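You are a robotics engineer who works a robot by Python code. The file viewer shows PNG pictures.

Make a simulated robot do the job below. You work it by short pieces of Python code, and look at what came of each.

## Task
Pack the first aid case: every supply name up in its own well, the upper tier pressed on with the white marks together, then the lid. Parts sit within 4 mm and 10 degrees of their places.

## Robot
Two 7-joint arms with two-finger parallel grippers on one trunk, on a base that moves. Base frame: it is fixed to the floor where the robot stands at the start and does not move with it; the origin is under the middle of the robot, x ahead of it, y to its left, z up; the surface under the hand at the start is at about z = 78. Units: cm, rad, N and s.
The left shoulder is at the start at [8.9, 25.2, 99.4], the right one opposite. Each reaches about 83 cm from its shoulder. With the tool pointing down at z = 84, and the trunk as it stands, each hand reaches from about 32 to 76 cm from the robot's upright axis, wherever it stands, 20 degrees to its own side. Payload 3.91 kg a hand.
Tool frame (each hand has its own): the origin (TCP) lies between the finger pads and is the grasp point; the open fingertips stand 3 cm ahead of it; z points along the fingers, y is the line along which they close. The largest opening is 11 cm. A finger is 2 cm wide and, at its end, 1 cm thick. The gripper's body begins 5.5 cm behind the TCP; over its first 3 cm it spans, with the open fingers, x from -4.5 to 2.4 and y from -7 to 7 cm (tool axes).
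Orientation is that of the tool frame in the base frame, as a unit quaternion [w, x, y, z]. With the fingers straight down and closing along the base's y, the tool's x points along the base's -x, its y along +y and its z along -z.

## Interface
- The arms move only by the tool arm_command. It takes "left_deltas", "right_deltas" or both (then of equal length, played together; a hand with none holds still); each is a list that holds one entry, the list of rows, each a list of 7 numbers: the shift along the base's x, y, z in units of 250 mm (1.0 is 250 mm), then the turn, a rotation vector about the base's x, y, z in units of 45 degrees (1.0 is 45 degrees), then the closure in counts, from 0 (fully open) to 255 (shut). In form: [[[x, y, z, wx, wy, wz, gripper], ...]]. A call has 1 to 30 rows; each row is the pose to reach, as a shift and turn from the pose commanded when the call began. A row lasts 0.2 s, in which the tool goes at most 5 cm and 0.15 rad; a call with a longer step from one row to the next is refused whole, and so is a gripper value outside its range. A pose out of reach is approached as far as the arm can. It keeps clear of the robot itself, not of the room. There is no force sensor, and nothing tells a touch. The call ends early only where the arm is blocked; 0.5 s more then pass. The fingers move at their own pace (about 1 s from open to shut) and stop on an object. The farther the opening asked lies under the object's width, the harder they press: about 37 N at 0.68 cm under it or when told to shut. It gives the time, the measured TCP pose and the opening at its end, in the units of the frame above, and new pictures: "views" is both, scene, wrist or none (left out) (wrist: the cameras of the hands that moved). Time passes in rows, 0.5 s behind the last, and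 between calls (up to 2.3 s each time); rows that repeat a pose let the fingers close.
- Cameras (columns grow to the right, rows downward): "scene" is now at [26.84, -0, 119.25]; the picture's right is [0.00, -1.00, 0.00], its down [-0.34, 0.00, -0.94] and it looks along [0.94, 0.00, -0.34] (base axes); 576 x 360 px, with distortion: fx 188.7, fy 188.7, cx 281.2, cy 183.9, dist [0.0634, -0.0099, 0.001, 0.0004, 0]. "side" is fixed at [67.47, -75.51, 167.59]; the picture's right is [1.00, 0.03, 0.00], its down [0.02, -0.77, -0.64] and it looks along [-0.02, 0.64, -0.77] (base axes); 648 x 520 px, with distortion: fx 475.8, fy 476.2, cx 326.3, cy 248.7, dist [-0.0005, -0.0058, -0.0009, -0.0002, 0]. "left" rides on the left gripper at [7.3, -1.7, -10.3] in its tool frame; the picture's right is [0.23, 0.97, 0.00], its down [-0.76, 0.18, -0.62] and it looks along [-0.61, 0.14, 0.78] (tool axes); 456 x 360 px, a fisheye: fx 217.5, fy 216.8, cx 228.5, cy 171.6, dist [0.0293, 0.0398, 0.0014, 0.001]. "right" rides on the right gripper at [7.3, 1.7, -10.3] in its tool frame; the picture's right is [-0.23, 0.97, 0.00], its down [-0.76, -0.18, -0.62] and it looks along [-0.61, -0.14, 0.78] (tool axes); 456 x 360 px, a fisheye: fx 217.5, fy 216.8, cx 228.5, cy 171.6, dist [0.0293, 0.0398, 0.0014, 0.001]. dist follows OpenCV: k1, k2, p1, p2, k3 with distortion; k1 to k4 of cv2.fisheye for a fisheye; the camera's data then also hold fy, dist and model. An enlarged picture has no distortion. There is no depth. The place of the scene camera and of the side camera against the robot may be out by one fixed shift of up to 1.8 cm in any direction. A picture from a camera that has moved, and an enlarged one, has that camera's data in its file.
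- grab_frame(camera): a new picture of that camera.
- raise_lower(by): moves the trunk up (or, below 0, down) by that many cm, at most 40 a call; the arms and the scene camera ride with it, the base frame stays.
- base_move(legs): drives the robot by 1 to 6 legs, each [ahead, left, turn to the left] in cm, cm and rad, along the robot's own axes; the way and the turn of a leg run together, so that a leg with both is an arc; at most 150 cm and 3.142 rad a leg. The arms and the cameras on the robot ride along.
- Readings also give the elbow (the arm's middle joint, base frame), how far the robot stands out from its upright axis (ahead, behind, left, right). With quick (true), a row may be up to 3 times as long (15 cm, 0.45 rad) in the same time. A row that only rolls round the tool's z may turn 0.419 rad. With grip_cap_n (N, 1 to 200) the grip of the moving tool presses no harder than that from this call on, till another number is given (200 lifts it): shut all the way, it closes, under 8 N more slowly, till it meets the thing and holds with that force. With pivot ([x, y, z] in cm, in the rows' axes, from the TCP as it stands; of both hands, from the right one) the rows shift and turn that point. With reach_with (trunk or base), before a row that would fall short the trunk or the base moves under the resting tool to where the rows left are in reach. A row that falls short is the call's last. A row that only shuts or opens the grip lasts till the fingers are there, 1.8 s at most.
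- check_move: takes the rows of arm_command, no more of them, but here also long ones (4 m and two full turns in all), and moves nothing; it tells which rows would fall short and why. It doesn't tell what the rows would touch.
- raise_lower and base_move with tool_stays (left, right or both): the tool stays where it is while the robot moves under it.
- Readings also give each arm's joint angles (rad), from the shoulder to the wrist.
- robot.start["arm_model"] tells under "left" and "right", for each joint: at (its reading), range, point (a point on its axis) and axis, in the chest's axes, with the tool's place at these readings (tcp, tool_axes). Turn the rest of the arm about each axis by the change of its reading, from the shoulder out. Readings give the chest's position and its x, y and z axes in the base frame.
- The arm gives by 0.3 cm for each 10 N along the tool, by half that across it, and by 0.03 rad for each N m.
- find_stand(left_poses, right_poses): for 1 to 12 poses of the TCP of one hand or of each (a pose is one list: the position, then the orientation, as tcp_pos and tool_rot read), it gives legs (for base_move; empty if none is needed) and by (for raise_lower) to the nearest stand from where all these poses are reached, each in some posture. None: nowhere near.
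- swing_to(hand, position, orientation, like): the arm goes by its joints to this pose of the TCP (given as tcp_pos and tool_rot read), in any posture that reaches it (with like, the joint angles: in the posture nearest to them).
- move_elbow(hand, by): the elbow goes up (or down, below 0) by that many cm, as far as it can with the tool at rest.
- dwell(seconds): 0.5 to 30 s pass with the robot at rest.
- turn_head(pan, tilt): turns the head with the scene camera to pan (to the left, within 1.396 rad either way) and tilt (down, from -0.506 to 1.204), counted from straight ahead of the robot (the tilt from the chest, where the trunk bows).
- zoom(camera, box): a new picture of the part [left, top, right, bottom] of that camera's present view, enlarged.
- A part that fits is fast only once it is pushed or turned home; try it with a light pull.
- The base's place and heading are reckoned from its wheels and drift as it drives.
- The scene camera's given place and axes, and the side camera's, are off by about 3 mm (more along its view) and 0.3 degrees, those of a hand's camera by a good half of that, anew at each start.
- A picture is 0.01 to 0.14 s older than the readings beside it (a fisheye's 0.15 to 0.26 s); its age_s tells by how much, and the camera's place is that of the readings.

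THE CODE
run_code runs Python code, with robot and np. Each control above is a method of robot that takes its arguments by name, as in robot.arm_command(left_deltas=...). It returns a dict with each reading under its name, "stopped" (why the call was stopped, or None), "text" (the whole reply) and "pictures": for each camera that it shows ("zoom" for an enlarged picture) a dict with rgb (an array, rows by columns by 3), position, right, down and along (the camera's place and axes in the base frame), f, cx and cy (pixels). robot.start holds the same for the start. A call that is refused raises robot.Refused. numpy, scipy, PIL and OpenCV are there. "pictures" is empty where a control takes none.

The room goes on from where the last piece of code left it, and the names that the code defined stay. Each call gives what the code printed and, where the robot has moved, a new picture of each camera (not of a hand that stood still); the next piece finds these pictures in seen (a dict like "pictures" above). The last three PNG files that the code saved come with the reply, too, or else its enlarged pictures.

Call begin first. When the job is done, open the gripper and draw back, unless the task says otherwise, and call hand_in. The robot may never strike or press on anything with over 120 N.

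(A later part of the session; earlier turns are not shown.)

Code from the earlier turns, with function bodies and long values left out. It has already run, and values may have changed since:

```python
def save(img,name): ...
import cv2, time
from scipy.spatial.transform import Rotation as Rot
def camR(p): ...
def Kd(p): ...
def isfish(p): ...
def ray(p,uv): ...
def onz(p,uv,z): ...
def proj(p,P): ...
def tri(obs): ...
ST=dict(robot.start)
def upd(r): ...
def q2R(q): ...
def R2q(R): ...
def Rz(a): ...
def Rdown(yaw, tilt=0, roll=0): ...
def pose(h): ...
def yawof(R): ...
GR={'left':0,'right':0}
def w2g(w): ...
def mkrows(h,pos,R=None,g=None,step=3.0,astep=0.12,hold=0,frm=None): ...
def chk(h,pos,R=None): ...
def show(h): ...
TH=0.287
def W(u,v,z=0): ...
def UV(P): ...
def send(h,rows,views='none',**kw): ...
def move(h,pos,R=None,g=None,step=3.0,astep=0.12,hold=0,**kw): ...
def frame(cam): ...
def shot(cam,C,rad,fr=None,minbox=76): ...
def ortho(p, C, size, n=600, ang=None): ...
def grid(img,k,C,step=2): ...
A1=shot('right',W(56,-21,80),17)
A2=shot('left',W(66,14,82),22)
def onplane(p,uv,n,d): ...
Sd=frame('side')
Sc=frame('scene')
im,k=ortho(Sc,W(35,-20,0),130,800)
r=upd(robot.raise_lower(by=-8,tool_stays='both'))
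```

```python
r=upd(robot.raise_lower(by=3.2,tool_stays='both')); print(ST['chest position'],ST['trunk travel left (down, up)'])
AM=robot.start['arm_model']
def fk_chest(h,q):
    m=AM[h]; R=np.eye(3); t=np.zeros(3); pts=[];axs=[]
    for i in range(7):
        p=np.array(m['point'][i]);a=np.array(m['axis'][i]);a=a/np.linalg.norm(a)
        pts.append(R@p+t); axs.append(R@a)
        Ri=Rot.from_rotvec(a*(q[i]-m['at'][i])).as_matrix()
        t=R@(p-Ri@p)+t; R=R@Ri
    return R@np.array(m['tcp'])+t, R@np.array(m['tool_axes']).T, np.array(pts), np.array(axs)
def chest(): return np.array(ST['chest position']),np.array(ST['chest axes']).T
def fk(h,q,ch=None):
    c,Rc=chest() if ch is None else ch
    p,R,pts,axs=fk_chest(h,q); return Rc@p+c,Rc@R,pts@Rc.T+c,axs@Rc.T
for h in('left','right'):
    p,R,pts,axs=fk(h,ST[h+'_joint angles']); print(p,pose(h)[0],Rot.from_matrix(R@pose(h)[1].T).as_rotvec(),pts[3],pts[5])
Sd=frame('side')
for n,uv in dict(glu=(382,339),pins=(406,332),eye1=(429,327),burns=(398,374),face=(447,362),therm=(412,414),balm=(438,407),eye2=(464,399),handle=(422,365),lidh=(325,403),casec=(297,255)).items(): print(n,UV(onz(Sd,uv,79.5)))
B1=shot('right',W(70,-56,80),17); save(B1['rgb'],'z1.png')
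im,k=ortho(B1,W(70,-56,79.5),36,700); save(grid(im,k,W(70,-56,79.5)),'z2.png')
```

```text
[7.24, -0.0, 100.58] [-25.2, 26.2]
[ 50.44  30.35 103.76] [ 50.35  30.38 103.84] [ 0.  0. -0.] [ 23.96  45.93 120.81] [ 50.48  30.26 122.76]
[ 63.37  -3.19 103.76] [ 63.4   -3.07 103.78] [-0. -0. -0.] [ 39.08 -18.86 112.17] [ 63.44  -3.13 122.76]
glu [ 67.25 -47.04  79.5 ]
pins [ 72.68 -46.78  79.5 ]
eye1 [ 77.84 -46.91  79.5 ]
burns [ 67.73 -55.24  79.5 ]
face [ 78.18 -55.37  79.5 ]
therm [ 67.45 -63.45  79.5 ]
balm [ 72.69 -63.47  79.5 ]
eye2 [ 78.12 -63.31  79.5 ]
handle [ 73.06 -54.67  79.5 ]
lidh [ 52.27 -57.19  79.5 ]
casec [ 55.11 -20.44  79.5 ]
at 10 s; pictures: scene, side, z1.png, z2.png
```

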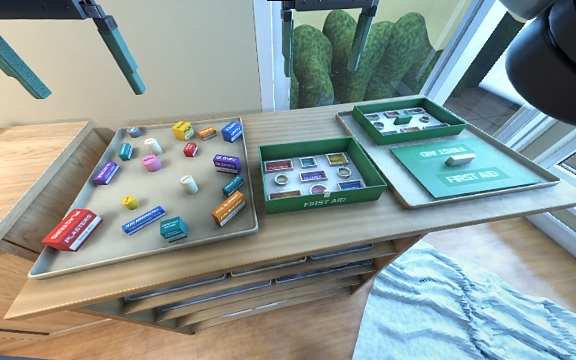

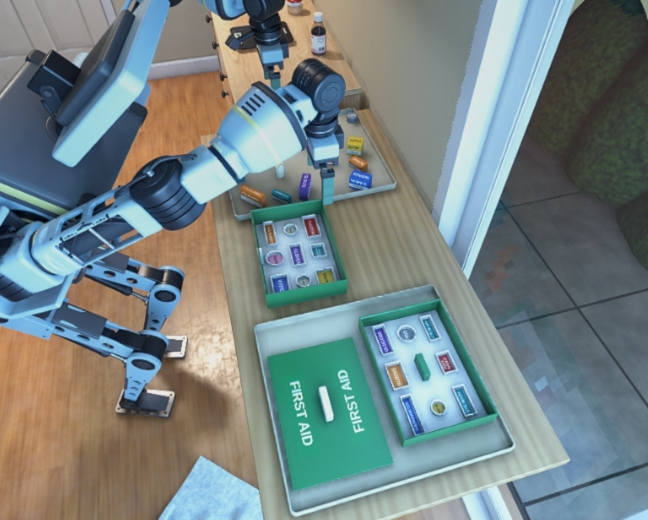

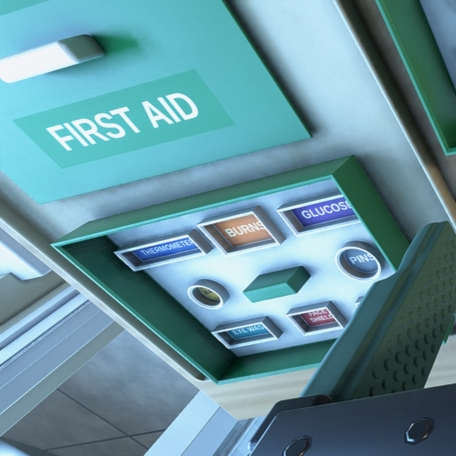

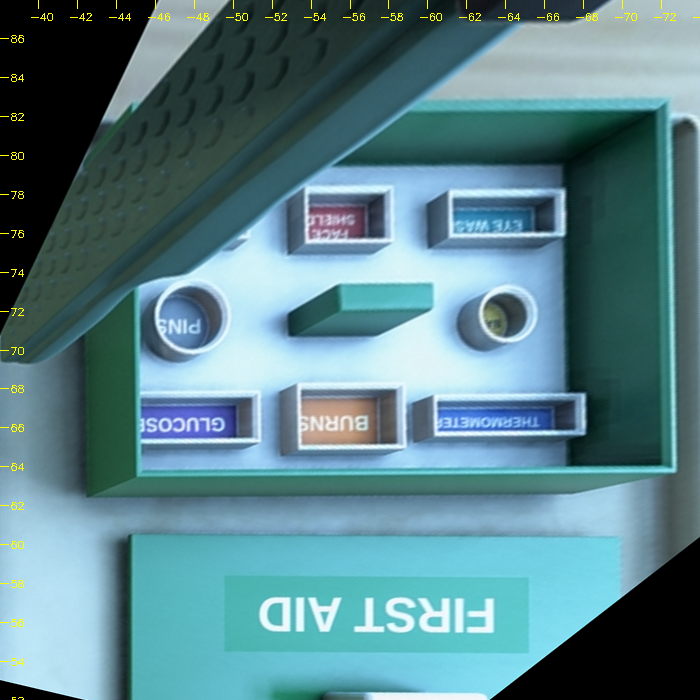

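```python
from scipy.optimize import least_squares
CH0=(np.array([7.24,0,100.58]),np.array([[0.8083,0,-0.5888],[0,1,0],[0.5888,0,0.8083]]).T)
def chest_at(u,v,rel):
    Rb=Rz(TH+rel); return (W(u,v,0)+Rb@CH0[0],Rb@CH0[1])
def ik(h,P,R,q0,ch=None,iters=60,wq=0.02,qref=None,n=7):
    rg=np.array(AM[h]['range']); q=np.array(q0,float); mid=rg.mean(1) if qref is None else np.array(qref)
    for it in range(iters):
        p,Rc,pts,axs=fk(h,q,ch)
        e=np.r_[(P-p),20*Rot.from_matrix(R@Rc.T).as_rotvec()]
        J=np.r_[np.cross(axs,p-pts).T,20*axs.T]
        Ji=J.T@np.linalg.inv(J@J.T+1.0*np.eye(6))
        dq=Ji@e
        half=(rg[:,1]-rg[:,0])/2
        g=-((q-rg.mean(1))/half)**7/half if qref is None else (mid-q)
        if it<iters-12: dq+=(np.eye(7)-np.linalg.pinv(J,1e-3)@J)@np.clip(g*0.5,-0.1,0.1)
        s=np.abs(dq).max(); 
        if s>0.3: dq*=0.3/s
        q=np.clip(q+dq,rg[:,0]+0.02,rg[:,1]-0.02)
    p,Rc,pts,axs=fk(h,q,ch)
    return q,np.linalg.norm(P-p),np.linalg.norm(Rot.from_matrix(R@Rc.T).as_rotvec()),pts
def reach(h,u,v,z,ch,q0):
    best=None
    for yaw in (0,np.pi/2,-np.pi/2):
        q,e,a,pts=ik(h,W(u,v,z),Rdown(TH+yaw),q0,ch,iters=40)
        if best is None or e+20*a<best[1]+20*best[2]-0.01: best=(q,e,a,pts)
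        if e<0.05 and a<0.005: break
    return best
qR0=[1.6,0.8,-0.5,1.2,-0.5,1.2,0]; 
ptsR=dict(eye2=(77,-63),therm=(67,-63),eye1=(77,-47),case=(55,-21),lid=(52,-57),s_burns=(76,7),s_eye=(54,0),s_face=(69,11),s_th=(49,17),s_balm=(54,20),s_glu=(63,28),s_eyeb=(71,26),s_pins=(78,27))
for st in [(9,-12,0.3),(9,-12,0.6),(9,-5,0.7)]:
    print('stand',st); ch=chest_at(*st)
    for n,(u,v) in ptsR.items():
        q,e,a,pts=reach('right',u,v,88,ch,ST['right_joint angles']); print('  ',n,'%.1f %.2f'%(e,a),q,'elb z %.0f'%pts[3][2])
```

```text
stand (9, -12, 0.3)
   eye2 0.0 0.00 [ 2.41  1.23 -1.62  0.89 -1.61  1.73 -1.62] elb z 102
   therm 0.0 0.00 [ 2.23  1.59 -1.37  1.45 -1.6   1.8  -1.42] elb z 100
   eye1 0.0 0.00 [ 2.4   1.18 -1.62  1.31 -1.53  1.72 -2.7 ] elb z 102
   case 0.0 0.00 [ 2.43  0.96 -1.57  2.24 -1.35  1.64 -1.56] elb z 104
   lid 0.0 0.00 [ 1.93  2.04 -1.16  2.12 -1.38  1.66 -2.73] elb z 104
   s_burns 1.3 0.02 [ 2.34 -0.2  -1.62  0.35 -1.45  1.65 -2.29] elb z 104
   s_eye 0.0 0.00 [ 2.44  0.3  -1.62  1.78 -1.34  1.54 -1.37] elb z 107
   s_face 0.0 0.00 [ 2.37 -0.21 -1.66  0.58 -1.38  1.64 -2.06] elb z 104
   s_th 0.0 0.00 [ 2.44 -0.25 -1.62  1.19 -1.32  1.56 -1.41] elb z 107
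   s_balm 0.2 0.00 [ 2.41 -0.38 -1.64  0.8  -1.33  1.6  -1.66] elb z 105
   s_glu 17.4 0.28 [ 2.36 -0.3  -1.63  0.35 -1.4   1.59 -0.34] elb z 104
   s_eyeb 16.4 0.23 [ 2.33 -0.38 -1.64  0.05 -1.41  1.59 -0.63] elb z 103
   s_pins 17.1 0.15 [ 2.33 -0.38 -1.64  0.05 -1.42  1.55 -0.78] elb z 103
stand (9, -12, 0.6)
   eye2 0.0 0.00 [ 2.09  1.73 -1.22  1.02 -1.69  1.79 -1.69] elb z 101
   therm 0.0 0.00 [ 1.88  2.11 -1.25  1.48 -1.41  1.62 -1.56] elb z 105
   eye1 0.0 0.00 [ 2.1   1.7  -1.26  1.51 -1.57  1.79 -2.74] elb z 100
   case 0.0 0.00 [ 2.32  1.46 -1.37  2.48 -1.31  1.75 -1.5 ] elb z 101
   lid 0.2 0.00 [ 2.03  2.55 -1.32  2.1  -1.37  1.63 -2.97] elb z 105
   s_burns 0.0 0.00 [ 2.4   0.47 -1.71  1.1  -1.39  1.61 -1.92] elb z 105
   s_eye 0.0 0.00 [ 2.44  0.73 -1.6   2.1  -1.35  1.59 -1.17] elb z 106
   s_face 0.0 0.00 [ 2.42  0.41 -1.7   1.27 -1.37  1.59 -1.7 ] elb z 106
   s_th 0.0 0.00 [ 2.44  0.19 -1.64  1.59 -1.33  1.54 -1.14] elb z 107
   s_balm 0.0 0.00 [ 2.43  0.13 -1.67  1.35 -1.34  1.56 -1.34] elb z 107
   s_glu 0.6 0.01 [ 2.34 -0.3  -1.64  0.3  -1.42  1.66 -0.37] elb z 104
   s_eyeb 3.0 0.03 [ 2.33 -0.3  -1.64  0.05 -1.45  1.65 -2.19] elb z 103
   s_pins 7.4 0.08 [ 2.32 -0.23 -1.64  0.05 -1.45  1.6  -2.26] elb z 103
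stand (9, -5, 0.7)
   eye2 0.0 0.00 [ 1.98  1.68 -0.9   0.46 -1.97  1.79 -2.13] elb z 102
   therm 0.0 0.00 [ 1.92  2.18 -1.34  1.14 -1.43  1.63 -1.88] elb z 105
   eye1 0.0 0.00 [ 1.93  1.92 -1.2   1.35 -1.51  1.7  -1.42] elb z 103
   case 1.8 0.06 [ 2.04  1.99 -1.1   2.49 -1.27  1.69 -0.27] elb z 103
   lid 4.9 0.11 [ 2.15  2.55 -1.36  1.84 -1.48  1.74 -1.68] elb z 101
   s_burns 0.0 0.00 [ 2.42  0.87 -1.68  1.47 -1.44  1.65 -1.84] elb z 104
   s_eye 0.0 0.00 [ 2.42  1.1  -1.53  2.37 -1.33  1.66 -1.16] elb z 103
   s_face 0.0 0.00 [ 2.43  0.81 -1.67  1.65 -1.41  1.63 -1.61] elb z 105
   s_th 0.0 0.00 [ 2.45  0.52 -1.61  1.98 -1.34  1.56 -0.99] elb z 107
   s_balm 0.0 0.00 [ 2.44  0.5  -1.65  1.78 -1.36  1.57 -1.17] elb z 107
   s_glu 0.0 0.00 [ 2.41  0.28 -1.7   1.19 -1.35  1.58 -1.55] elb z 106
   s_eyeb 0.0 0.00 [ 2.39  0.3  -1.72  0.95 -1.37  1.61 -1.8 ] elb z 105
   s_pins 0.9 0.01 [ 2.32 -0.05 -1.65  0.05 -1.48  1.68 -2.33] elb z 103
at 10 s; pictures: none, as the robot has not moved
```

```python
ptsL=dict(gauze=(77,13),wipes=(75,-1),pl=(48,27),fd=(44,10),foil=(47,0),tape=(64,19),b2=(71,20),w_gauze=(61,-29),w_wipes=(50,-29),w_pl=(61,-13),w_foil=(50,-13),pins=(78,27))
for st in [(7,-9,-0.287),(7,-5,-0.45)]:
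    print('stand',st); ch=chest_at(*st)
    for n,(u,v) in ptsL.items():
      for z in (84,96):
        q,e,a,pts=reach('left',u,v,z,ch,[2.4,1,1.6,1.5,1.4,-1.6,1.5]); print('  ',n,z,'%.1f %.2f'%(e,a),q,'elb z %.0f'%pts[3][2])
```

```text
stand (7, -9, -0.287)
   gauze 84 0.0 0.00 [ 2.64 -0.21  2.21  1.31  0.97  1.22  1.02] elb z 112
   gauze 96 0.0 0.00 [ 2.79 -0.2   2.12  1.18  0.88  1.46  1.08] elb z 116
   wipes 84 1.8 0.04 [ 2.72 -0.38  2.4   1.32  0.92  1.19  1.29] elb z 113
   wipes 96 1.8 0.04 [ 2.84 -0.38  2.27  1.2   0.89  1.46  1.33] elb z 117
   pl 84 0.0 0.00 [ 2.36 -0.32  1.56  2.38 -1.72 -1.5   2.94] elb z 105
   pl 96 0.0 0.00 [ 2.36 -0.26  1.13  2.25 -2.   -1.83  2.92] elb z 106
   fd 84 14.7 0.13 [ 2.06 -0.38  1.23  2.49 -1.77 -1.78  2.98] elb z 96
   fd 96 10.1 0.42 [ 1.94 -0.38  0.48  2.48 -2.32 -1.99  2.98] elb z 94
   foil 84 12.5 0.39 [ 2.95 -0.38  2.55  2.49 -1.66 -0.89  2.98] elb z 119
   foil 96 18.6 0.80 [ 1.82 -0.38  0.19  2.17 -2.48 -1.99  2.98] elb z 91
   tape 84 1.1 0.03 [ 2.95 -0.18  2.38  1.91  0.86  0.88  0.72] elb z 120
   tape 96 0.3 0.01 [ 2.95 -0.37  2.02  1.79  0.9   1.33  0.67] elb z 120
   b2 84 0.0 0.00 [ 2.83 -0.1   2.33  1.59  0.83  1.02  0.84] elb z 117
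   b2 96 0.0 0.00 [ 2.9  -0.19  2.1   1.48  0.83  1.35  0.85] elb z 120
   w_gauze 84 32.5 0.78 [ 2.95 -0.38  2.55  1.76  1.05  1.02  1.72] elb z 119
   w_gauze 96 28.7 0.69 [ 2.95 -0.38  2.55  1.55  0.96  1.33  1.81] elb z 119
   w_wipes 84 37.8 1.42 [ 2.95 -0.38  2.55  2.34  1.38  0.96  1.74] elb z 119
   w_wipes 96 35.2 1.32 [ 2.95 -0.38  2.55  2.18  1.22  1.3   1.78] elb z 119
   w_pl 84 19.5 0.54 [ 2.95 -0.38  2.55  1.93  1.04  0.97  1.38] elb z 119
   w_pl 96 20.4 0.62 [ 2.95 -0.38  2.55  1.84  0.91  1.28  1.48] elb z 119
   w_foil 84 23.6 1.06 [ 2.95 -0.38  2.55  2.42  1.28  0.95  1.37] elb z 119
   w_foil 96 29.1 1.38 [ 1.96 -0.38  0.07  1.46 -2.61 -1.99  2.98] elb z 95
   pins 84 0.0 0.00 [2.6  0.1  2.14 1.13 0.92 1.26 0.86] elb z 111
   pins 96 0.0 0.00 [2.74 0.11 2.04 0.98 0.84 1.5  0.93] elb z 115
stand (7, -5, -0.45)
   gauze 84 0.0 0.00 [ 2.72 -0.13  2.2   1.49  0.95  1.14  0.98] elb z 114
   gauze 96 0.0 0.00 [ 2.82 -0.17  2.03  1.37  0.89  1.42  1.02] elb z 118
   wipes 84 0.8 0.02 [ 2.71 -0.38  2.28  1.48  1.02  1.19  1.23] elb z 113
   wipes 96 1.0 0.03 [ 2.84 -0.38  2.15  1.36  0.94  1.45  1.28] elb z 117
   pl 84 0.3 0.01 [ 2.34 -0.18  1.5   2.49 -1.73 -1.51  2.84] elb z 104
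   pl 96 0.0 0.00 [ 2.33 -0.11  1.04  2.36 -2.07 -1.85  2.81] elb z 105
   fd 84 12.2 0.18 [ 2.63 -0.38  1.81  2.49 -1.72 -1.32  2.98] elb z 112
   fd 96 7.6 0.32 [ 1.99 -0.38  0.5   2.49 -2.38 -1.99  2.98] elb z 95
   foil 84 11.0 0.52 [ 2.95 -0.38  2.55  2.49 -1.65 -0.87  2.98] elb z 119
   foil 96 16.3 0.72 [ 1.82 -0.38  0.2   2.25 -2.51 -1.99  2.98] elb z 91
   tape 84 1.9 0.05 [ 2.95 -0.13  2.27  2.05  0.91  0.85  0.66] elb z 121
   tape 96 0.1 0.00 [ 2.95 -0.33  1.89  1.93  0.91  1.32  0.63] elb z 121
   b2 84 0.0 0.00 [ 2.9  -0.03  2.26  1.75  0.83  0.95  0.8 ] elb z 119
   b2 96 0.0 0.00 [ 2.91 -0.17  1.96  1.64  0.87  1.34  0.78] elb z 120
   w_gauze 84 26.2 0.58 [ 2.95 -0.38  2.55  1.63  0.97  1.05  1.82] elb z 119
   w_gauze 96 22.1 0.51 [ 2.95 -0.38  2.55  1.43  0.88  1.35  1.92] elb z 119
   w_wipes 84 34.1 1.17 [ 2.95 -0.38  2.55  2.23  1.28  0.95  1.8 ] elb z 119
   w_wipes 96 32.2 1.15 [ 2.95 -0.38  2.55  2.08  1.12  1.3   1.9 ] elb z 119
   w_pl 84 15.2 0.43 [ 2.95 -0.38  2.55  1.94  1.01  0.96  1.44] elb z 119
   w_pl 96 17.9 0.55 [ 2.95 -0.38  2.55  1.87  0.87  1.27  1.54] elb z 119
   w_foil 84 21.1 0.94 [ 2.95 -0.38  2.55  2.41  1.25  0.94  1.44] elb z 119
   w_foil 96 21.7 1.11 [ 2.95 -0.38  2.55  2.3   1.    1.36  1.61] elb z 119
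   pins 84 0.0 0.00 [2.74 0.19 2.16 1.35 0.82 1.12 0.83] elb z 114
   pins 96 0.0 0.00 [2.81 0.12 1.92 1.22 0.85 1.44 0.84] elb z 117
at 10 s; pictures: none, as the robot has not moved
```

```python
import itertools
qr=np.array([2.4,1,-1.6,1.5,-1.4,1.6,-1.5]); pr,Rr,ptr,_=fk_chest('right',qr)
M=np.diag([1,-1,1.])
for s in itertools.product([1,-1],repeat=4):
    q=qr.copy(); q[[2,4,5,6]]*=s
    p,R,pt,_=fk_chest('left',q); e=np.linalg.norm(M@p-pr)+np.linalg.norm(M@pt[3]-ptr[3]); a=np.linalg.norm(M@R@M-Rr)
    if e<30: print(s,round(e,2),round(a,2))
rng=np.random.default_rng(0)
def ik_all(h,P,R,ch=None,n=40):
    rg=np.array(AM[h]['range']); out=[]
    for i in range(n):
        q,e,a,pts=ik(h,P,R,rng.uniform(rg[:,0],rg[:,1]),ch,iters=50)
        if e<0.1 and a<0.01:
            mg=np.minimum(q-rg[:,0],rg[:,1]-q).min()
            if not any(np.abs(q-o[0]).max()<0.5 for o in out): out.append((q,mg,pts[3]))
    return out
for o in ik_all('left',W(55,-21,88),Rdown(TH-0.6),chest_at(7,-9,-0.287)): print(o)
```

```text
(1, 1, 1, 1) 0.02 0.0
(1, 1, 1, -1) 0.02 2.82
(1, -1, -1, 1) 6.47 2.83
(1, -1, -1, -1) 6.47 0.51
(array([ 2.42,  0.29, -1.62,  1.68, -1.36,  1.57, -2.07]), np.float64(0.4418788035454351), array([ 50.1 ,  25.07, 106.53]))
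(array([ 2.2 ,  0.27, -1.35,  1.68,  1.6 , -1.79,  1.1 ]), np.float64(0.21247556244752097), array([ 50.98,  24.51, 100.1 ]))
at 10 s; pictures: none, as the robot has not moved
```

```python
QN=[2.4,0.8,-1.6,1.5,-1.4,1.6,-1.5]
for st in [(7,-9,-0.287),(7,-3,-0.5)]:
    print('stand',st); ch=chest_at(*st)
    for n,(u,v) in ptsL.items():
      s=''
      for z in (84,96):
        q,e,a,pts=reach('left',u,v,z,ch,QN); s+='  | %.1f %.2f %s'%(e,a,q[:6])
      print('  ',n,s)
```

```text
stand (7, -9, -0.287)
   gauze   | 0.0 0.00 [ 2.32  0.92 -1.66  1.31 -1.5   1.6 ]  | 0.0 0.00 [ 2.54  0.84 -1.66  1.18 -1.42  1.81]
   wipes   | 0.0 0.00 [ 2.33  0.66 -1.68  1.32 -1.46  1.57]  | 0.0 0.00 [ 2.55  0.6  -1.71  1.19 -1.32  1.74]
   pl   | 0.0 0.00 [ 1.96  1.93 -1.25  2.38 -1.44  1.58]  | 0.0 0.00 [ 2.01  1.81 -0.84  2.25 -1.17  1.95]
   fd   | 4.4 0.15 [ 2.27  1.38 -1.46  2.49 -1.41  1.64]  | 0.0 0.00 [ 2.46  1.26 -1.16  2.48 -0.98  1.89]
   foil   | 0.0 0.00 [ 2.35  0.94 -1.59  2.44 -1.43  1.57]  | 0.0 0.00 [ 2.57  0.9  -1.39  2.3  -1.08  1.75]
   tape   | 0.0 0.00 [ 2.27  1.34 -1.54  1.91 -1.52  1.66]  | 0.0 0.00 [ 2.45  1.26 -1.4   1.79 -1.4   1.95]
   b2   | 0.0 0.00 [ 2.3   1.2  -1.6   1.59 -1.53  1.64]  | 0.0 0.00 [ 2.5   1.12 -1.52  1.48 -1.47  1.91]
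   w_gauze   | 0.0 0.00 [ 2.34  0.02 -1.68  1.17 -1.4   1.53]  | 0.0 0.00 [ 2.55 -0.03 -1.64  1.02 -1.23  1.68]
   w_wipes   | 0.0 0.00 [ 2.37  0.04 -1.65  1.55 -1.4   1.5 ]  | 0.0 0.00 [ 2.57  0.02 -1.55  1.43 -1.2   1.65]
   w_pl   | 0.0 0.00 [ 2.36  0.51 -1.67  1.72 -1.44  1.53]  | 0.0 0.00 [ 2.57  0.48 -1.61  1.61 -1.24  1.69]
   w_foil   | 0.0 0.00 [ 2.37  0.51 -1.64  2.08 -1.43  1.51]  | 0.0 0.00 [ 2.57  0.5  -1.5   1.96 -1.17  1.67]
   pins   | 0.0 0.00 [ 2.31  1.08 -1.63  1.13 -1.54  1.63]  | 0.0 0.00 [ 2.53  0.99 -1.61  0.98 -1.55  1.87]
stand (7, -3, -0.5)
   gauze   | 0.0 0.00 [ 2.31  1.19 -1.6   1.53 -1.53  1.64]  | 0.0 0.00 [ 2.51  1.12 -1.53  1.42 -1.48  1.9 ]
   wipes   | 0.0 0.00 [ 2.33  0.9  -1.66  1.51 -1.49  1.59]  | 0.0 0.00 [ 2.56  0.84 -1.66  1.39 -1.36  1.79]
   pl   | 1.7 0.05 [ 1.95  2.23 -1.28  2.49 -1.41  1.5 ]  | 0.0 0.00 [ 1.85  2.21 -0.75  2.4  -1.03  1.76]
   fd   | 8.1 0.28 [ 2.22  1.52 -1.38  2.49 -1.38  1.64]  | 2.2 0.08 [ 2.32  1.31 -0.91  2.49 -0.87  1.92]
   foil   | 0.9 0.03 [ 2.35  1.03 -1.57  2.49 -1.43  1.58]  | 0.0 0.00 [ 2.56  0.98 -1.34  2.38 -1.05  1.77]
   tape   | 0.0 0.00 [ 2.14  1.59 -1.4   2.08 -1.51  1.67]  | 0.5 0.03 [ 2.36  1.48 -1.24  1.97 -1.35  1.99]
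   b2   | 0.0 0.00 [ 2.22  1.47 -1.48  1.8  -1.55  1.67]  | 0.2 0.01 [ 2.42  1.37 -1.35  1.69 -1.47  1.99]
   w_gauze   | 0.0 0.00 [ 2.34  0.18 -1.69  1.23 -1.41  1.53]  | 0.0 0.00 [ 2.55  0.13 -1.67  1.1  -1.24  1.68]
   w_wipes   | 0.0 0.00 [ 2.36  0.16 -1.67  1.56 -1.41  1.5 ]  | 0.0 0.00 [ 2.57  0.14 -1.58  1.45 -1.21  1.65]
   w_pl   | 0.0 0.00 [ 2.36  0.67 -1.67  1.81 -1.45  1.54]  | 0.0 0.00 [ 2.58  0.64 -1.61  1.7  -1.25  1.71]
   w_foil   | 0.0 0.00 [ 2.37  0.62 -1.64  2.13 -1.44  1.52]  | 0.0 0.00 [ 2.57  0.6  -1.5   2.01 -1.17  1.69]
   pins   | 0.0 0.00 [ 2.25  1.4  -1.52  1.41 -1.58  1.67]  | 0.0 0.00 [ 2.45  1.31 -1.4   1.29 -1.63  1.99]
at 10 s; pictures: none, as the robot has not moved
```

```python
move('right',[42,-35,106],Rdown(TH)); show('right')
move('left',[36,42,110],Rdown(0)); show('left')
qa=np.array(ST['left_joint angles'])
qb,e,a,pts=ik('left',np.array([42,35,106.]),Rdown(0),QN); print(qb,e,a)
for t in np.linspace(0,1,11):
    p,R,pts,_=fk('left',qa+(qb-qa)*t); print(round(t,1),p,R[:,2],pts[3],pts[5])
```

```text
right pos [ 41.98 -34.99 106.22] yaw 16.4 z [0.006, -0.001, -1.0] w 10.99 q [2.901, 1.117, -1.621, 1.866, -1.079, 2.018, -2.573] elb [22.03, -53.81, 110.78]
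left pos [ 36.12  41.86 110.03] yaw 0.3 z [0.004, -0.006, -1.0] w 11.0 q [0.702, 2.068, 0.51, 1.843, 2.253, -1.915, 0.52] elb [10.37, 53.86, 116.67]
[ 2.85  1.11 -1.55  1.86 -1.09  1.99 -2.27] 1.0135068571800656 0.05344597773110566
0.0 [ 36.05  41.89 110.06] [ 0.01 -0.01 -1.  ] [ 10.24  53.8  116.69] [ 35.94  42.   129.06]
0.1 [ 43.25  47.78 111.21] [ 0.5   0.04 -0.87] [  7.7   55.53 113.46] [ 33.75  46.97 127.64]
0.2 [ 48.5   53.38 115.5 ] [ 0.84  0.14 -0.52] [  6.54  56.89 109.86] [ 32.49  50.75 125.39]
0.3 [ 51.14  56.02 121.32] [ 0.98  0.15 -0.08] [  6.77  57.86 106.35] [ 32.43  53.1  122.83]
0.4 [ 51.47  54.04 126.75] [0.95 0.01 0.33] [  8.25  58.41 103.41] [ 33.51  53.9  120.55]
0.5 [ 50.02  47.47 129.83] [ 0.77 -0.3   0.57] [ 10.71  58.55 101.41] [ 35.45  53.15 119.04]
0.6 [ 47.38  38.25 128.88] [ 0.51 -0.67  0.54] [ 13.75  58.28 100.62] [ 37.76  51.01 118.6 ]
0.7 [ 44.5   29.77 123.39] [ 0.24 -0.95  0.22] [ 16.91  57.62 101.18] [ 39.9   47.73 119.24]
0.8 [ 42.63  25.6  115.08] [ 0.06 -0.95 -0.3 ] [ 19.74  56.63 103.05] [ 41.46  43.69 120.76]
0.9 [ 42.4   27.54 107.88] [ 0.01 -0.62 -0.79] [ 21.79  55.32 106.05] [ 42.16  39.3  122.8 ]
1.0 [ 42.65  34.22 106.06] [ 0.03 -0.04 -1.  ] [ 22.74  53.77 109.88] [ 42.    35.   125.03]
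at 15 s; pictures: scene, right, left, side
```

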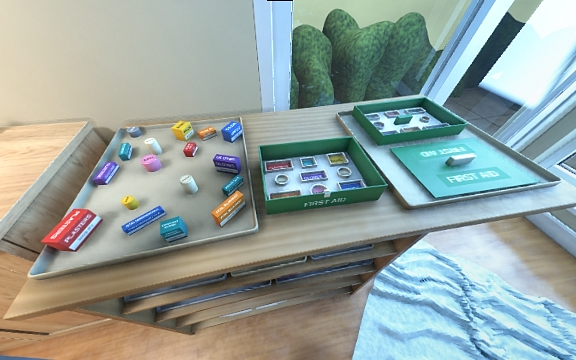

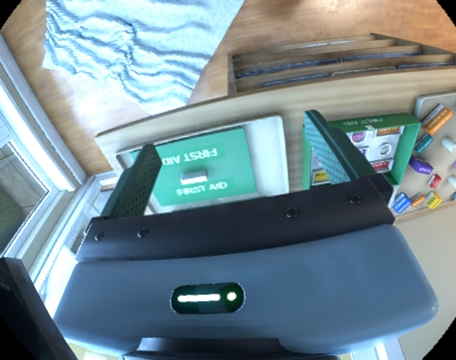

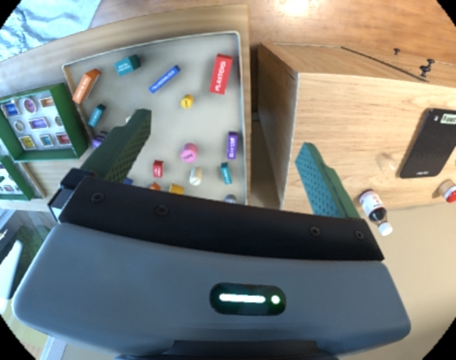

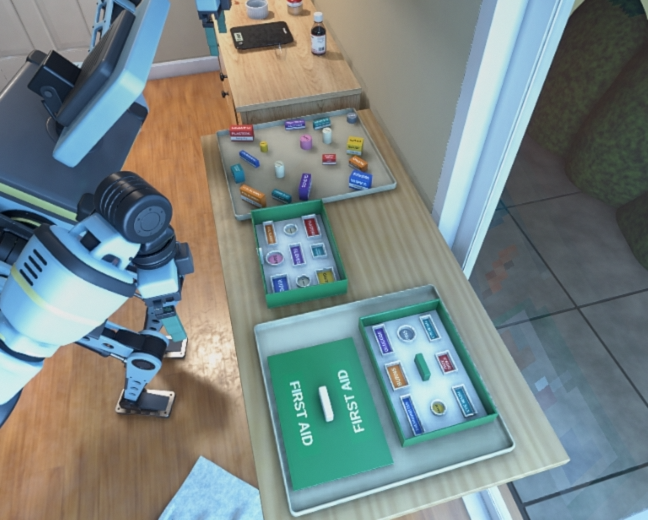

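```python
qb,e,a,pts=ik('left',np.array([48,30,103.]),Rdown(0),QN); print(qb,e,a)
r=upd(robot.swing_to(hand='left',position=[48,30,103],orientation=R2q(Rdown(0)),like=[float(x) for x in qb])); print(r['stopped']); show('left')
tgt=W(4,-9); print(tgt)
r=upd(robot.base_move(legs=[[float(tgt[0]),float(tgt[1]),0]])); print(r['text'])
```

```text
[ 2.61  0.94 -1.41  1.76 -1.22  1.99 -2.22] 0.05381347455058048 0.0028373534239429306
None
left pos [ 48.19  29.97 102.99] yaw 0.1 z [0.002, -0.004, -1.0] w 11.0 q [2.588, 0.939, -1.391, 1.763, -1.225, 1.995, -2.22] elb [29.34, 50.27, 108.28]
[ 6.38 -7.5   0.  ]
time_s: 24.8
left_tcp_pos: [54.35, 22.47, 103.09]
left_tool_rot: [0.001, -0.001, 1.0, -0.001]
left_gripper_width: 11.0
left_joint angles: [2.588, 0.937, -1.391, 1.761, -1.225, 1.997, -2.22]
left_elbow: [35.33, 42.79, 108.22]
right_tcp_pos: [48.34, -42.69, 106.21]
right_tool_rot: [0.003, -0.143, 0.99, -0.001]
right_gripper_width: 10.99
right_joint angles: [2.923, 1.114, -1.648, 1.862, -1.073, 2.012, -2.576]
right_elbow: [28.27, -61.01, 110.65]
trunk travel left (down, up): [-25.4, 26.1]
robot x, y, heading: [6.11, -7.57, -0.005]
stands out: [53.2, 32.1, 57.5, 60.7]
chest position: [13.59, -7.56, 100.71]
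chest axes: [[0.8086, 0.0005, -0.5883], [-0.0004, 1.0, 0.0002], [0.5883, 0.0001, 0.8086]]
head pan, tilt: [0.099, 0.85]
at 25 s; pictures: scene, right, left, side
```

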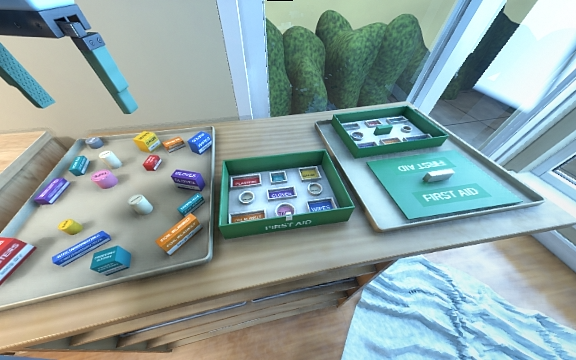

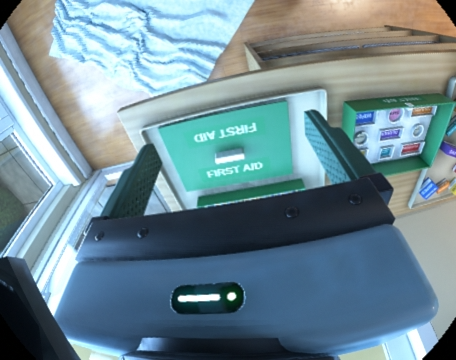

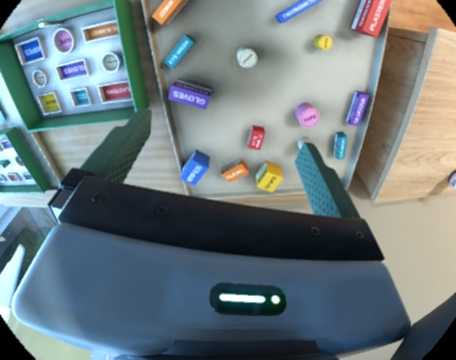

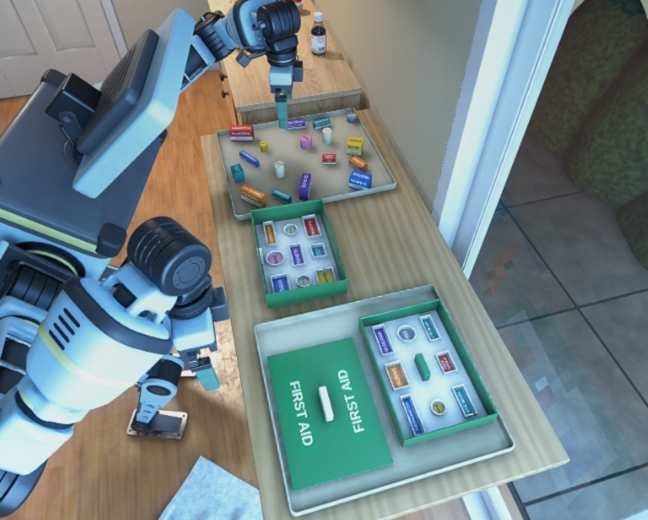

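```python
def path_ik(h,pos,Rs,q=None):
    q=np.array(ST[h+'_joint angles']) if q is None else q
    for P,R in zip(pos,Rs):
        q,e,a,pts=ik(h,P,R,q,iters=6)
    return q
def q7_pred(h,P,dyaw):
    # q7 after moving to P and turning by dyaw (unwrapped)
    q=np.array(ST[h+'_joint angles']); p0,Rc=pose(h)
    rg=AM[h]['range'][6]; AM[h]['range'][6]=[-30,30]
    try:
        for t in np.linspace(0.2,1,5): q,e,a,_=ik(h,p0+(np.array(P)-p0)*t,Rc,q,iters=6)
    finally: AM[h]['range'][6]=rg
    return q[6]+(dyaw if h=='left' else -dyaw)
def wrap(a): return (a+np.pi)%(2*np.pi)-np.pi
def go(h,P,yaw=None,g=None,step=3.5,astep=0.14,hold=0,R=None,**kw):
    p0,Rc=pose(h); y0=yawof(Rc)
    if yaw is None: yaw=y0
    d=wrap(yaw-y0); P=p0 if P is None else np.array(P,float)
    if abs(d)>0.05:
        q7=q7_pred(h,P,0); s=1 if h=='left' else -1
        c=[d+2*np.pi*k for k in(-1,0,1)]; d=min(c,key=lambda x:abs(q7+s*x))
        if abs(q7+s*d)>2.95: print('WARN q7',q7+s*d)
    Rt=Rdown(yaw) if R is None else R
    res=Rot.from_matrix(Rt@(Rz(d)@Rc).T).as_rotvec()
    dp=P-p0; n=int(max(1,np.ceil(np.linalg.norm(dp)/step),np.ceil((abs(d)+np.linalg.norm(res))/astep)))
    g=GR[h] if g is None else g
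    rows=[]
    for i in range(1,n+1):
        t=i/n; rv=(Rot.from_rotvec(res*t)*Rot.from_rotvec([0,0,d*t])).as_rotvec()
        rows.append([float(x) for x in (*(dp*t/25),*(rv/(np.pi/4)),g)])
    rows+=[rows[-1]]*hold
    r=send(h,rows,**kw)
    if 'out of reach' in r['text'] or 'short' in r['text']: print([l for l in r['text'].split('\n') if 'reach' in l or 'short' in l])
    return r
def dirv(a): return np.array([np.cos(a),np.sin(a),0])
CC=W(55,-20.5,78.5)
CAL=[]
for dy in (0,1.2,2.4,3.6):
    yaw=TH+dy-0.5
    go('left',CC+[0,0,18.5]-2*dirv(yaw),yaw,hold=2); show('left')
    fr=frame('left')
    CAL.append([shot('left',CC+dv*W(0,1),8.5,fr) for dv in(-6,6)])
ims=[np.hstack([ortho(p,CC,(20,28),420)[0] for p in c]) for c in CAL]
save(np.vstack(ims),'z1.png')
```

```text
left pos [56.62 -3.68 96.87] yaw -12.1 z [0.002, 0.002, -1.0] w 11.0 q [2.525, 0.3, -1.501, 1.578, -1.258, 1.733, -2.039] elb [45.91, 24.74, 109.9]
left pos [57.37 -5.9  96.98] yaw 56.6 z [0.002, 0.001, -1.0] w 11.0 q [2.616, 0.234, -1.627, 1.496, -1.171, 1.644, -0.892] elb [45.42, 22.61, 112.59]
left pos [59.78 -5.55 97.1 ] yaw 125.2 z [0.002, -0.001, -1.0] w 11.0 q [2.7, 0.201, -1.785, 1.4, -1.07, 1.559, 0.188] elb [44.65, 21.76, 115.15]
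left pos [60.43 -3.61 96.98] yaw -166.1 z [0.004, -0.003, -1.0] w 11.0 q [2.723, 0.237, -1.831, 1.414, -1.051, 1.536, 1.34] elb [44.22, 22.48, 115.58]
at 34 s; pictures: scene, left, side, z1.png
```

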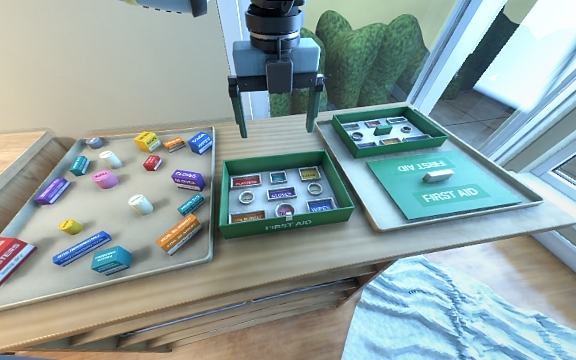

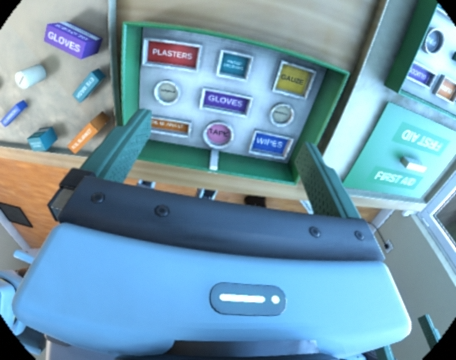

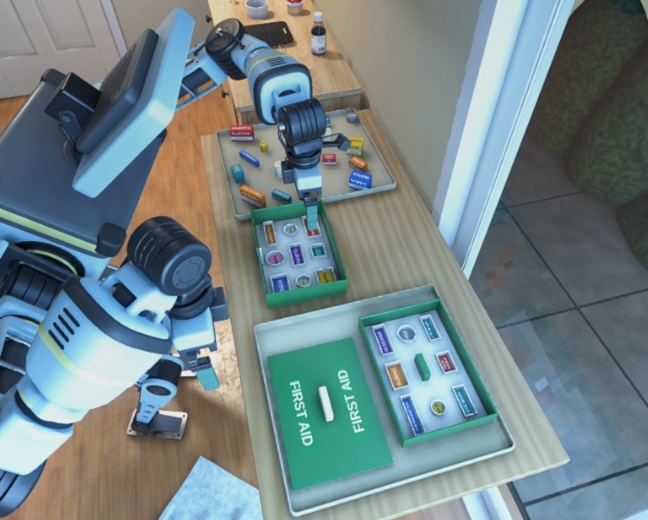

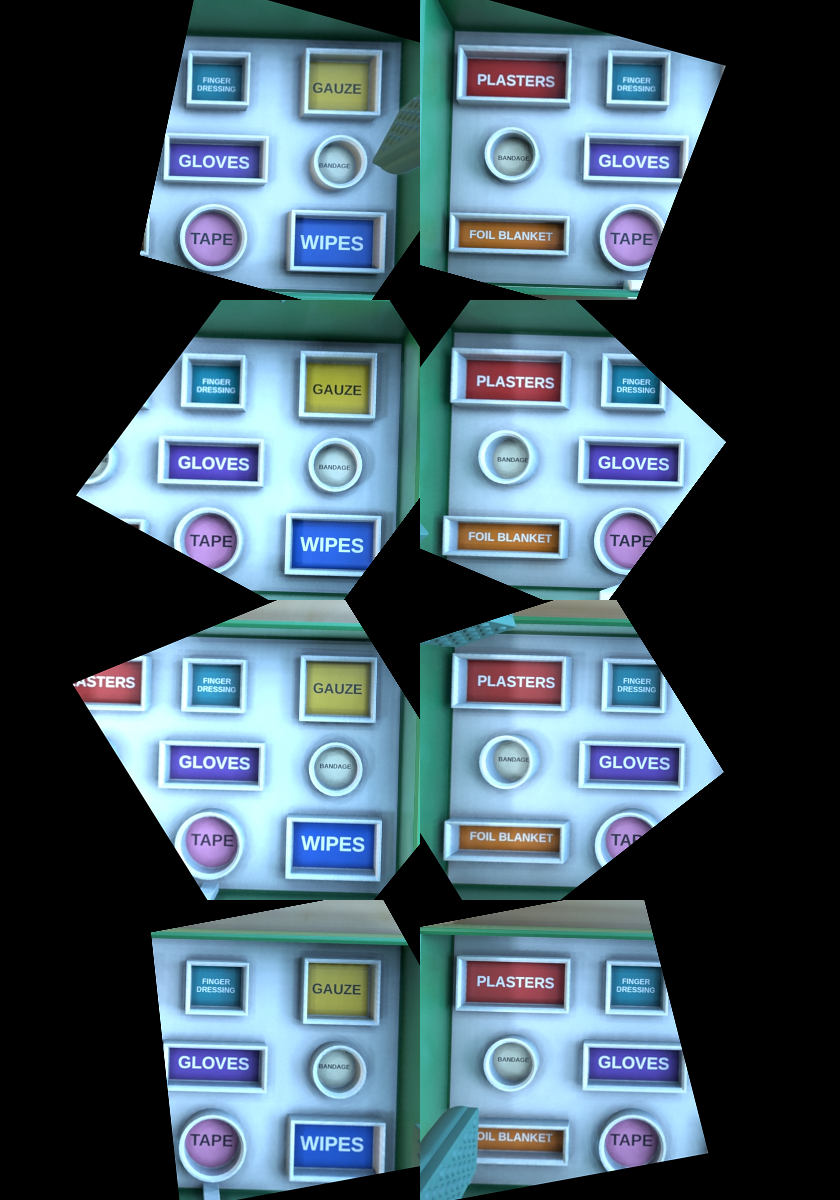

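```python
def calview(h,C,P,yaw,R=None,offs=(-6,6),rad=8.5):
    go(h,P,yaw,R=R,hold=2); fr=frame(h)
    return [shot(h,C+dv*W(0,1),rad,fr) for dv in offs]
y=TH+np.pi
CAL.append(calview('left',CC,CC+[0,0,12.5]-1*dirv(y),y))
y=TH+np.pi/2
CAL.append(calview('left',CC,CC+[0,0,25]-8*dirv(y),y))
y=TH
CAL.append(calview('left',CC,CC+[0,0,13]-1*dirv(y),y))
CAL.append(calview('left',CC,CC+[0,0,19]-12*dirv(y),y,R=Rdown(y,tilt=0.3)))
CAL.append(calview('left',CC,CC+[0,0,17]-2*dirv(y),y,R=Rdown(y,tilt=-0.35)))
go('left',CC+[0,0,19],TH)
def ortho2w(C,size,k,xy,shape):
    xy=np.array(xy,float).reshape(-1,2); h,w=shape[:2]
    du=-(xy[:,1]-(h-1)/2)/k; dv=-(xy[:,0]-(w-1)/2)/k
    return np.array(C)+np.outer(du,W(1,0))+np.outer(dv,W(0,1))
def tracks_from(CAL,C,size=(20,28),n=1120,gate=0.5):
    sift=cv2.SIFT_create(contrastThreshold=0.05); F=[]
    for vi,c in enumerate(CAL):
        for p in c:
            im,k=ortho(p,C,size,n); g=cv2.cvtColor(im,cv2.COLOR_RGB2GRAY)
            mask=cv2.erode((im.sum(2)>0).astype(np.uint8),np.ones((21,21),np.uint8))
            kp,de=sift.detectAndCompute(g,mask)
            keep=[i for i,x in enumerate(kp) if 3<x.size<14]
            P=ortho2w(C,size,k,[kp[i].pt for i in keep],im.shape)
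            F.append((vi,p,P,de[keep]))
    pairs=[]
    for a in range(len(F)):
        for b in range(a+1,len(F)):
            if F[a][0]==F[b][0]: continue
            D=np.linalg.norm(F[a][3][:,None]-F[b][3][None],axis=2); G=np.linalg.norm(F[a][2][:,None]-F[b][2][None],axis=2)
            D[G>gate]=1e9
            for i in range(len(D)):
                j=D[i].argmin()
                if D[i,j]<170 and D[:,j].argmin()==i: pairs.append((a,b,F[a][2][i],F[b][2][j]))
    return F,pairs
F,pairs=tracks_from(CAL,CC); print(len(pairs))
def solvecal(F,pairs,nv,z0,sp=0.02,sr=0.001):
    ia=np.array([p[0] for p in pairs]);ib=np.array([p[1] for p in pairs])
    pos=np.array([f[1]['position'] for f in F]); Rc=np.array([camR(f[1]) for f in F]); vi=np.array([f[0] for f in F])
    da=np.einsum('nij,nj->ni',Rc[ia],np.array([p[2] for p in pairs])-pos[ia]); db=np.einsum('nij,nj->ni',Rc[ib],np.array([p[3] for p in pairs])-pos[ib])
    def hits(x):
        dR=Rot.from_rotvec(x[3:6]).as_matrix(); pv=x[9:].reshape(nv,6)
        Rw=np.array([Rot.from_rotvec(pv[v,3:]).as_matrix()@Rc[i].T@dR for i,v in enumerate(vi)])
        o=pos+np.einsum('nji,j->ni',Rc,x[:3])+pv[vi,:3]
        out=[]
        for ii,d in((ia,da),(ib,db)):
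            v=np.einsum('nij,nj->ni',Rw[ii],d); nrm=np.array([x[7],x[8],1.]); c0=np.r_[pairs[0][2][:2]*0+cen,x[6]]
            t=((c0-o[ii])@nrm)/(v@nrm); out.append(o[ii]+v*t[:,None])
        return out
    cen=np.mean([p[2][:2] for p in pairs],0)
    def res(x,w):
        A,B=hits(x); pv=x[9:].reshape(nv,6)
        return np.r_[((A-B)[:,:2]*w[:,None]).ravel()/0.05,x[:3]/0.2,x[3:6]/0.004,x[7:9]/0.01,(pv[:,:3]/sp).ravel(),(pv[:,3:]/sr).ravel()]
    x=np.zeros(9+6*nv); x[6]=z0; w=np.ones(len(pairs))
    for th in(0.2,0.1,0.05,0.03,0.03):
        x=least_squares(res,x,args=(w,),method='lm').x
        A,B=hits(x); e=np.linalg.norm(A-B,axis=1); w=1/np.sqrt(1+(e/th)**4)
    print('t',np.round(x[:3],3),'r',np.round(x[3:6],4).tolist(),'z',np.round(x[6],3),'slope',np.round(x[7:9],4).tolist(),'med',np.median(e),'inl',(e<0.04).mean())
    print(np.round(x[9:].reshape(nv,6)*[1,1,1,100,100,100],3))
    return x
xl=solvecal(F,pairs,len(CAL),78.5)
```

```text
17341
t [ 0.08  0.27 -0.47] r [-0.0006, -0.0032, -0.0003] z 78.955 slope [0.0006, 0.0009] med 0.006699281209917107 inl 0.9851796320858082
[[-0.02 -0.02  0.03 -0.    0.04  0.1 ]
 [ 0.07  0.03 -0.07  0.01  0.03  0.13]
 [-0.06  0.04 -0.05 -0.04  0.05 -0.18]
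 [ 0.   -0.07  0.02 -0.06 -0.02 -0.19]
 [ 0.06  0.02  0.03 -0.02  0.08  0.25]
 [ 0.02  0.01 -0.01 -0.09 -0.1  -0.2 ]
 [ 0.01 -0.05  0.07  0.04 -0.03 -0.06]
 [-0.05  0.01 -0.01  0.05 -0.24  0.04]
 [-0.03  0.03 -0.01 -0.12  0.18  0.11]]
at 45 s; pictures: scene, left, side, 077_zoom.png, 080_zoom.png, 081_zoom.png
```

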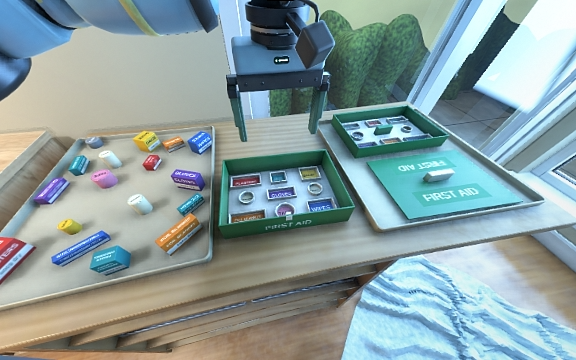

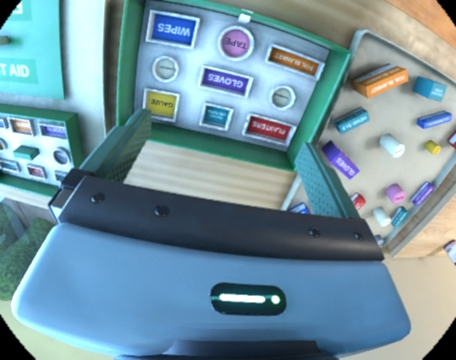

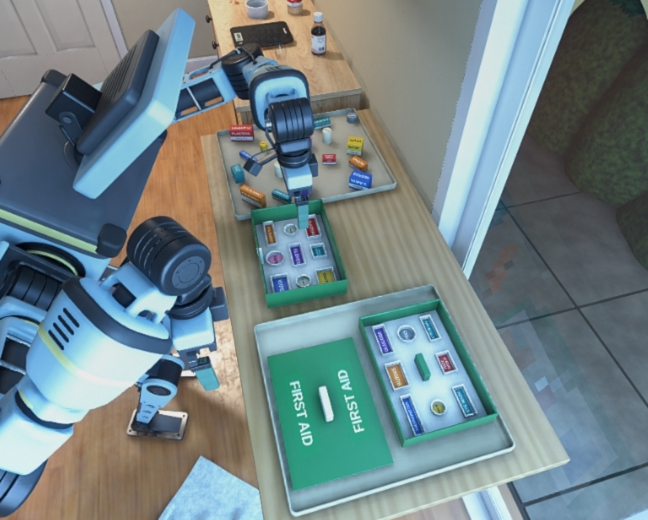

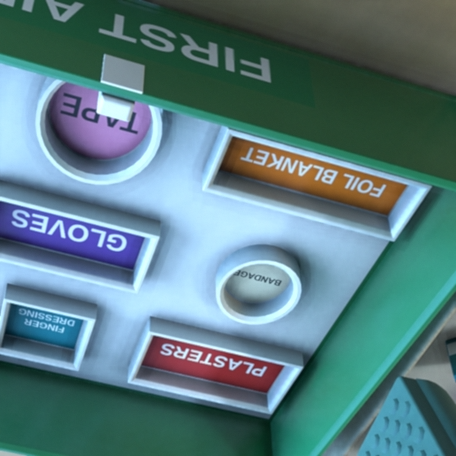

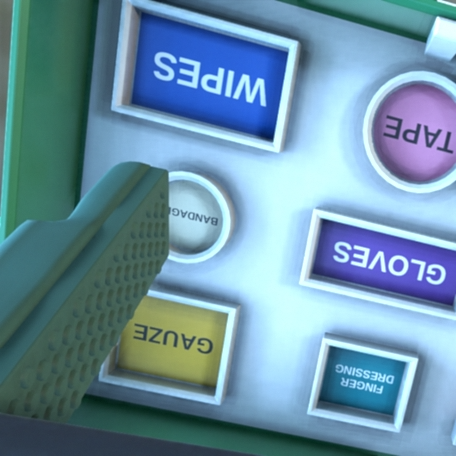

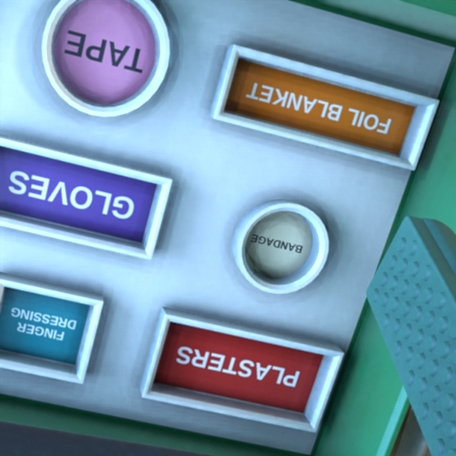

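```python
xl=solvecal(F,pairs,len(CAL),78.5,sp=0.05,sr=0.002)
go('left',[55,-5,106],0.0,g=w2g(4),hold=6); show('left')
upd(robot.turn_head(pan=0.1,tilt=0.45))
fr=frame('scene'); p0,Rt=pose('left')
uv=proj(fr,p0+Rt@[1,0,-2]); print(uv)
b=[int(uv[0]-70),int(uv[1]-55),int(uv[0]+70),int(uv[1]+55)]
pz=robot.zoom(camera='scene',box=b)['pictures']['zoom']
def planeview(p,O,ex,ey,sx,sy,k):
    yy,xx=np.mgrid[0:int(sy*k),0:int(sx*k)]
    P=O+np.outer((xx.ravel()/k-sx/2),ex)+np.outer((yy.ravel()/k-sy/2),ey)
    c=(P-np.array(p['position']))@camR(p).T; uv=(c[:,:2]/c[:,2:]*p['f']+[p['cx'],p['cy']]).reshape(*xx.shape,2).astype(np.float32)
    return cv2.remap(p['rgb'],uv[...,0],uv[...,1],cv2.INTER_CUBIC)
im=planeview(pz,p0+Rt@[1,0,-2],-Rt[:,1],Rt[:,2],14,14,50)
for i in range(15):
    cv2.line(im,(i*50,0),(i*50,12),(255,255,0),1); cv2.line(im,(0,i*50),(12,i*50),(255,255,0),1); cv2.putText(im,str(i-9),(14,i*50+4),0,0.4,(255,255,0),1)
save(im,'z1.png')
pf=shot('left',p0+Rt@[0,0,1.5],3.8); save(pf['rgb'],'z2.png')
```

```text
t [ 0.07  0.18 -0.2 ] r [-0.0005, -0.003, -0.0006] z 78.941 slope [0.0005, 0.0011] med 0.006336993851685383 inl 0.9853526324894758
[[-0.04 -0.03  0.03  0.    0.03  0.1 ]
 [ 0.1   0.01 -0.07  0.01  0.14  0.15]
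 [-0.07  0.03 -0.05 -0.06  0.02 -0.18]
 [ 0.01 -0.09  0.02  0.03 -0.01 -0.21]
 [ 0.07  0.03  0.07 -0.05  0.13  0.26]
 [ 0.01  0.06 -0.07 -0.1  -0.08 -0.2 ]
 [-0.01 -0.06  0.12  0.05  0.01 -0.05]
 [-0.04  0.01 -0.05  0.04 -0.31  0.03]
 [-0.01  0.05 -0.01 -0.18  0.12  0.11]]
left pos [ 54.99  -4.85 106.01] yaw 0.6 z [-0.002, 0.002, -1.0] w 4.03 q [2.623, 0.222, -1.358, 1.426, -1.183, 1.915, -1.817] elb [45.09, 21.97, 113.71]
[284.86 183.01]
at 48 s; pictures: scene, left, side, z1.png, z2.png
```

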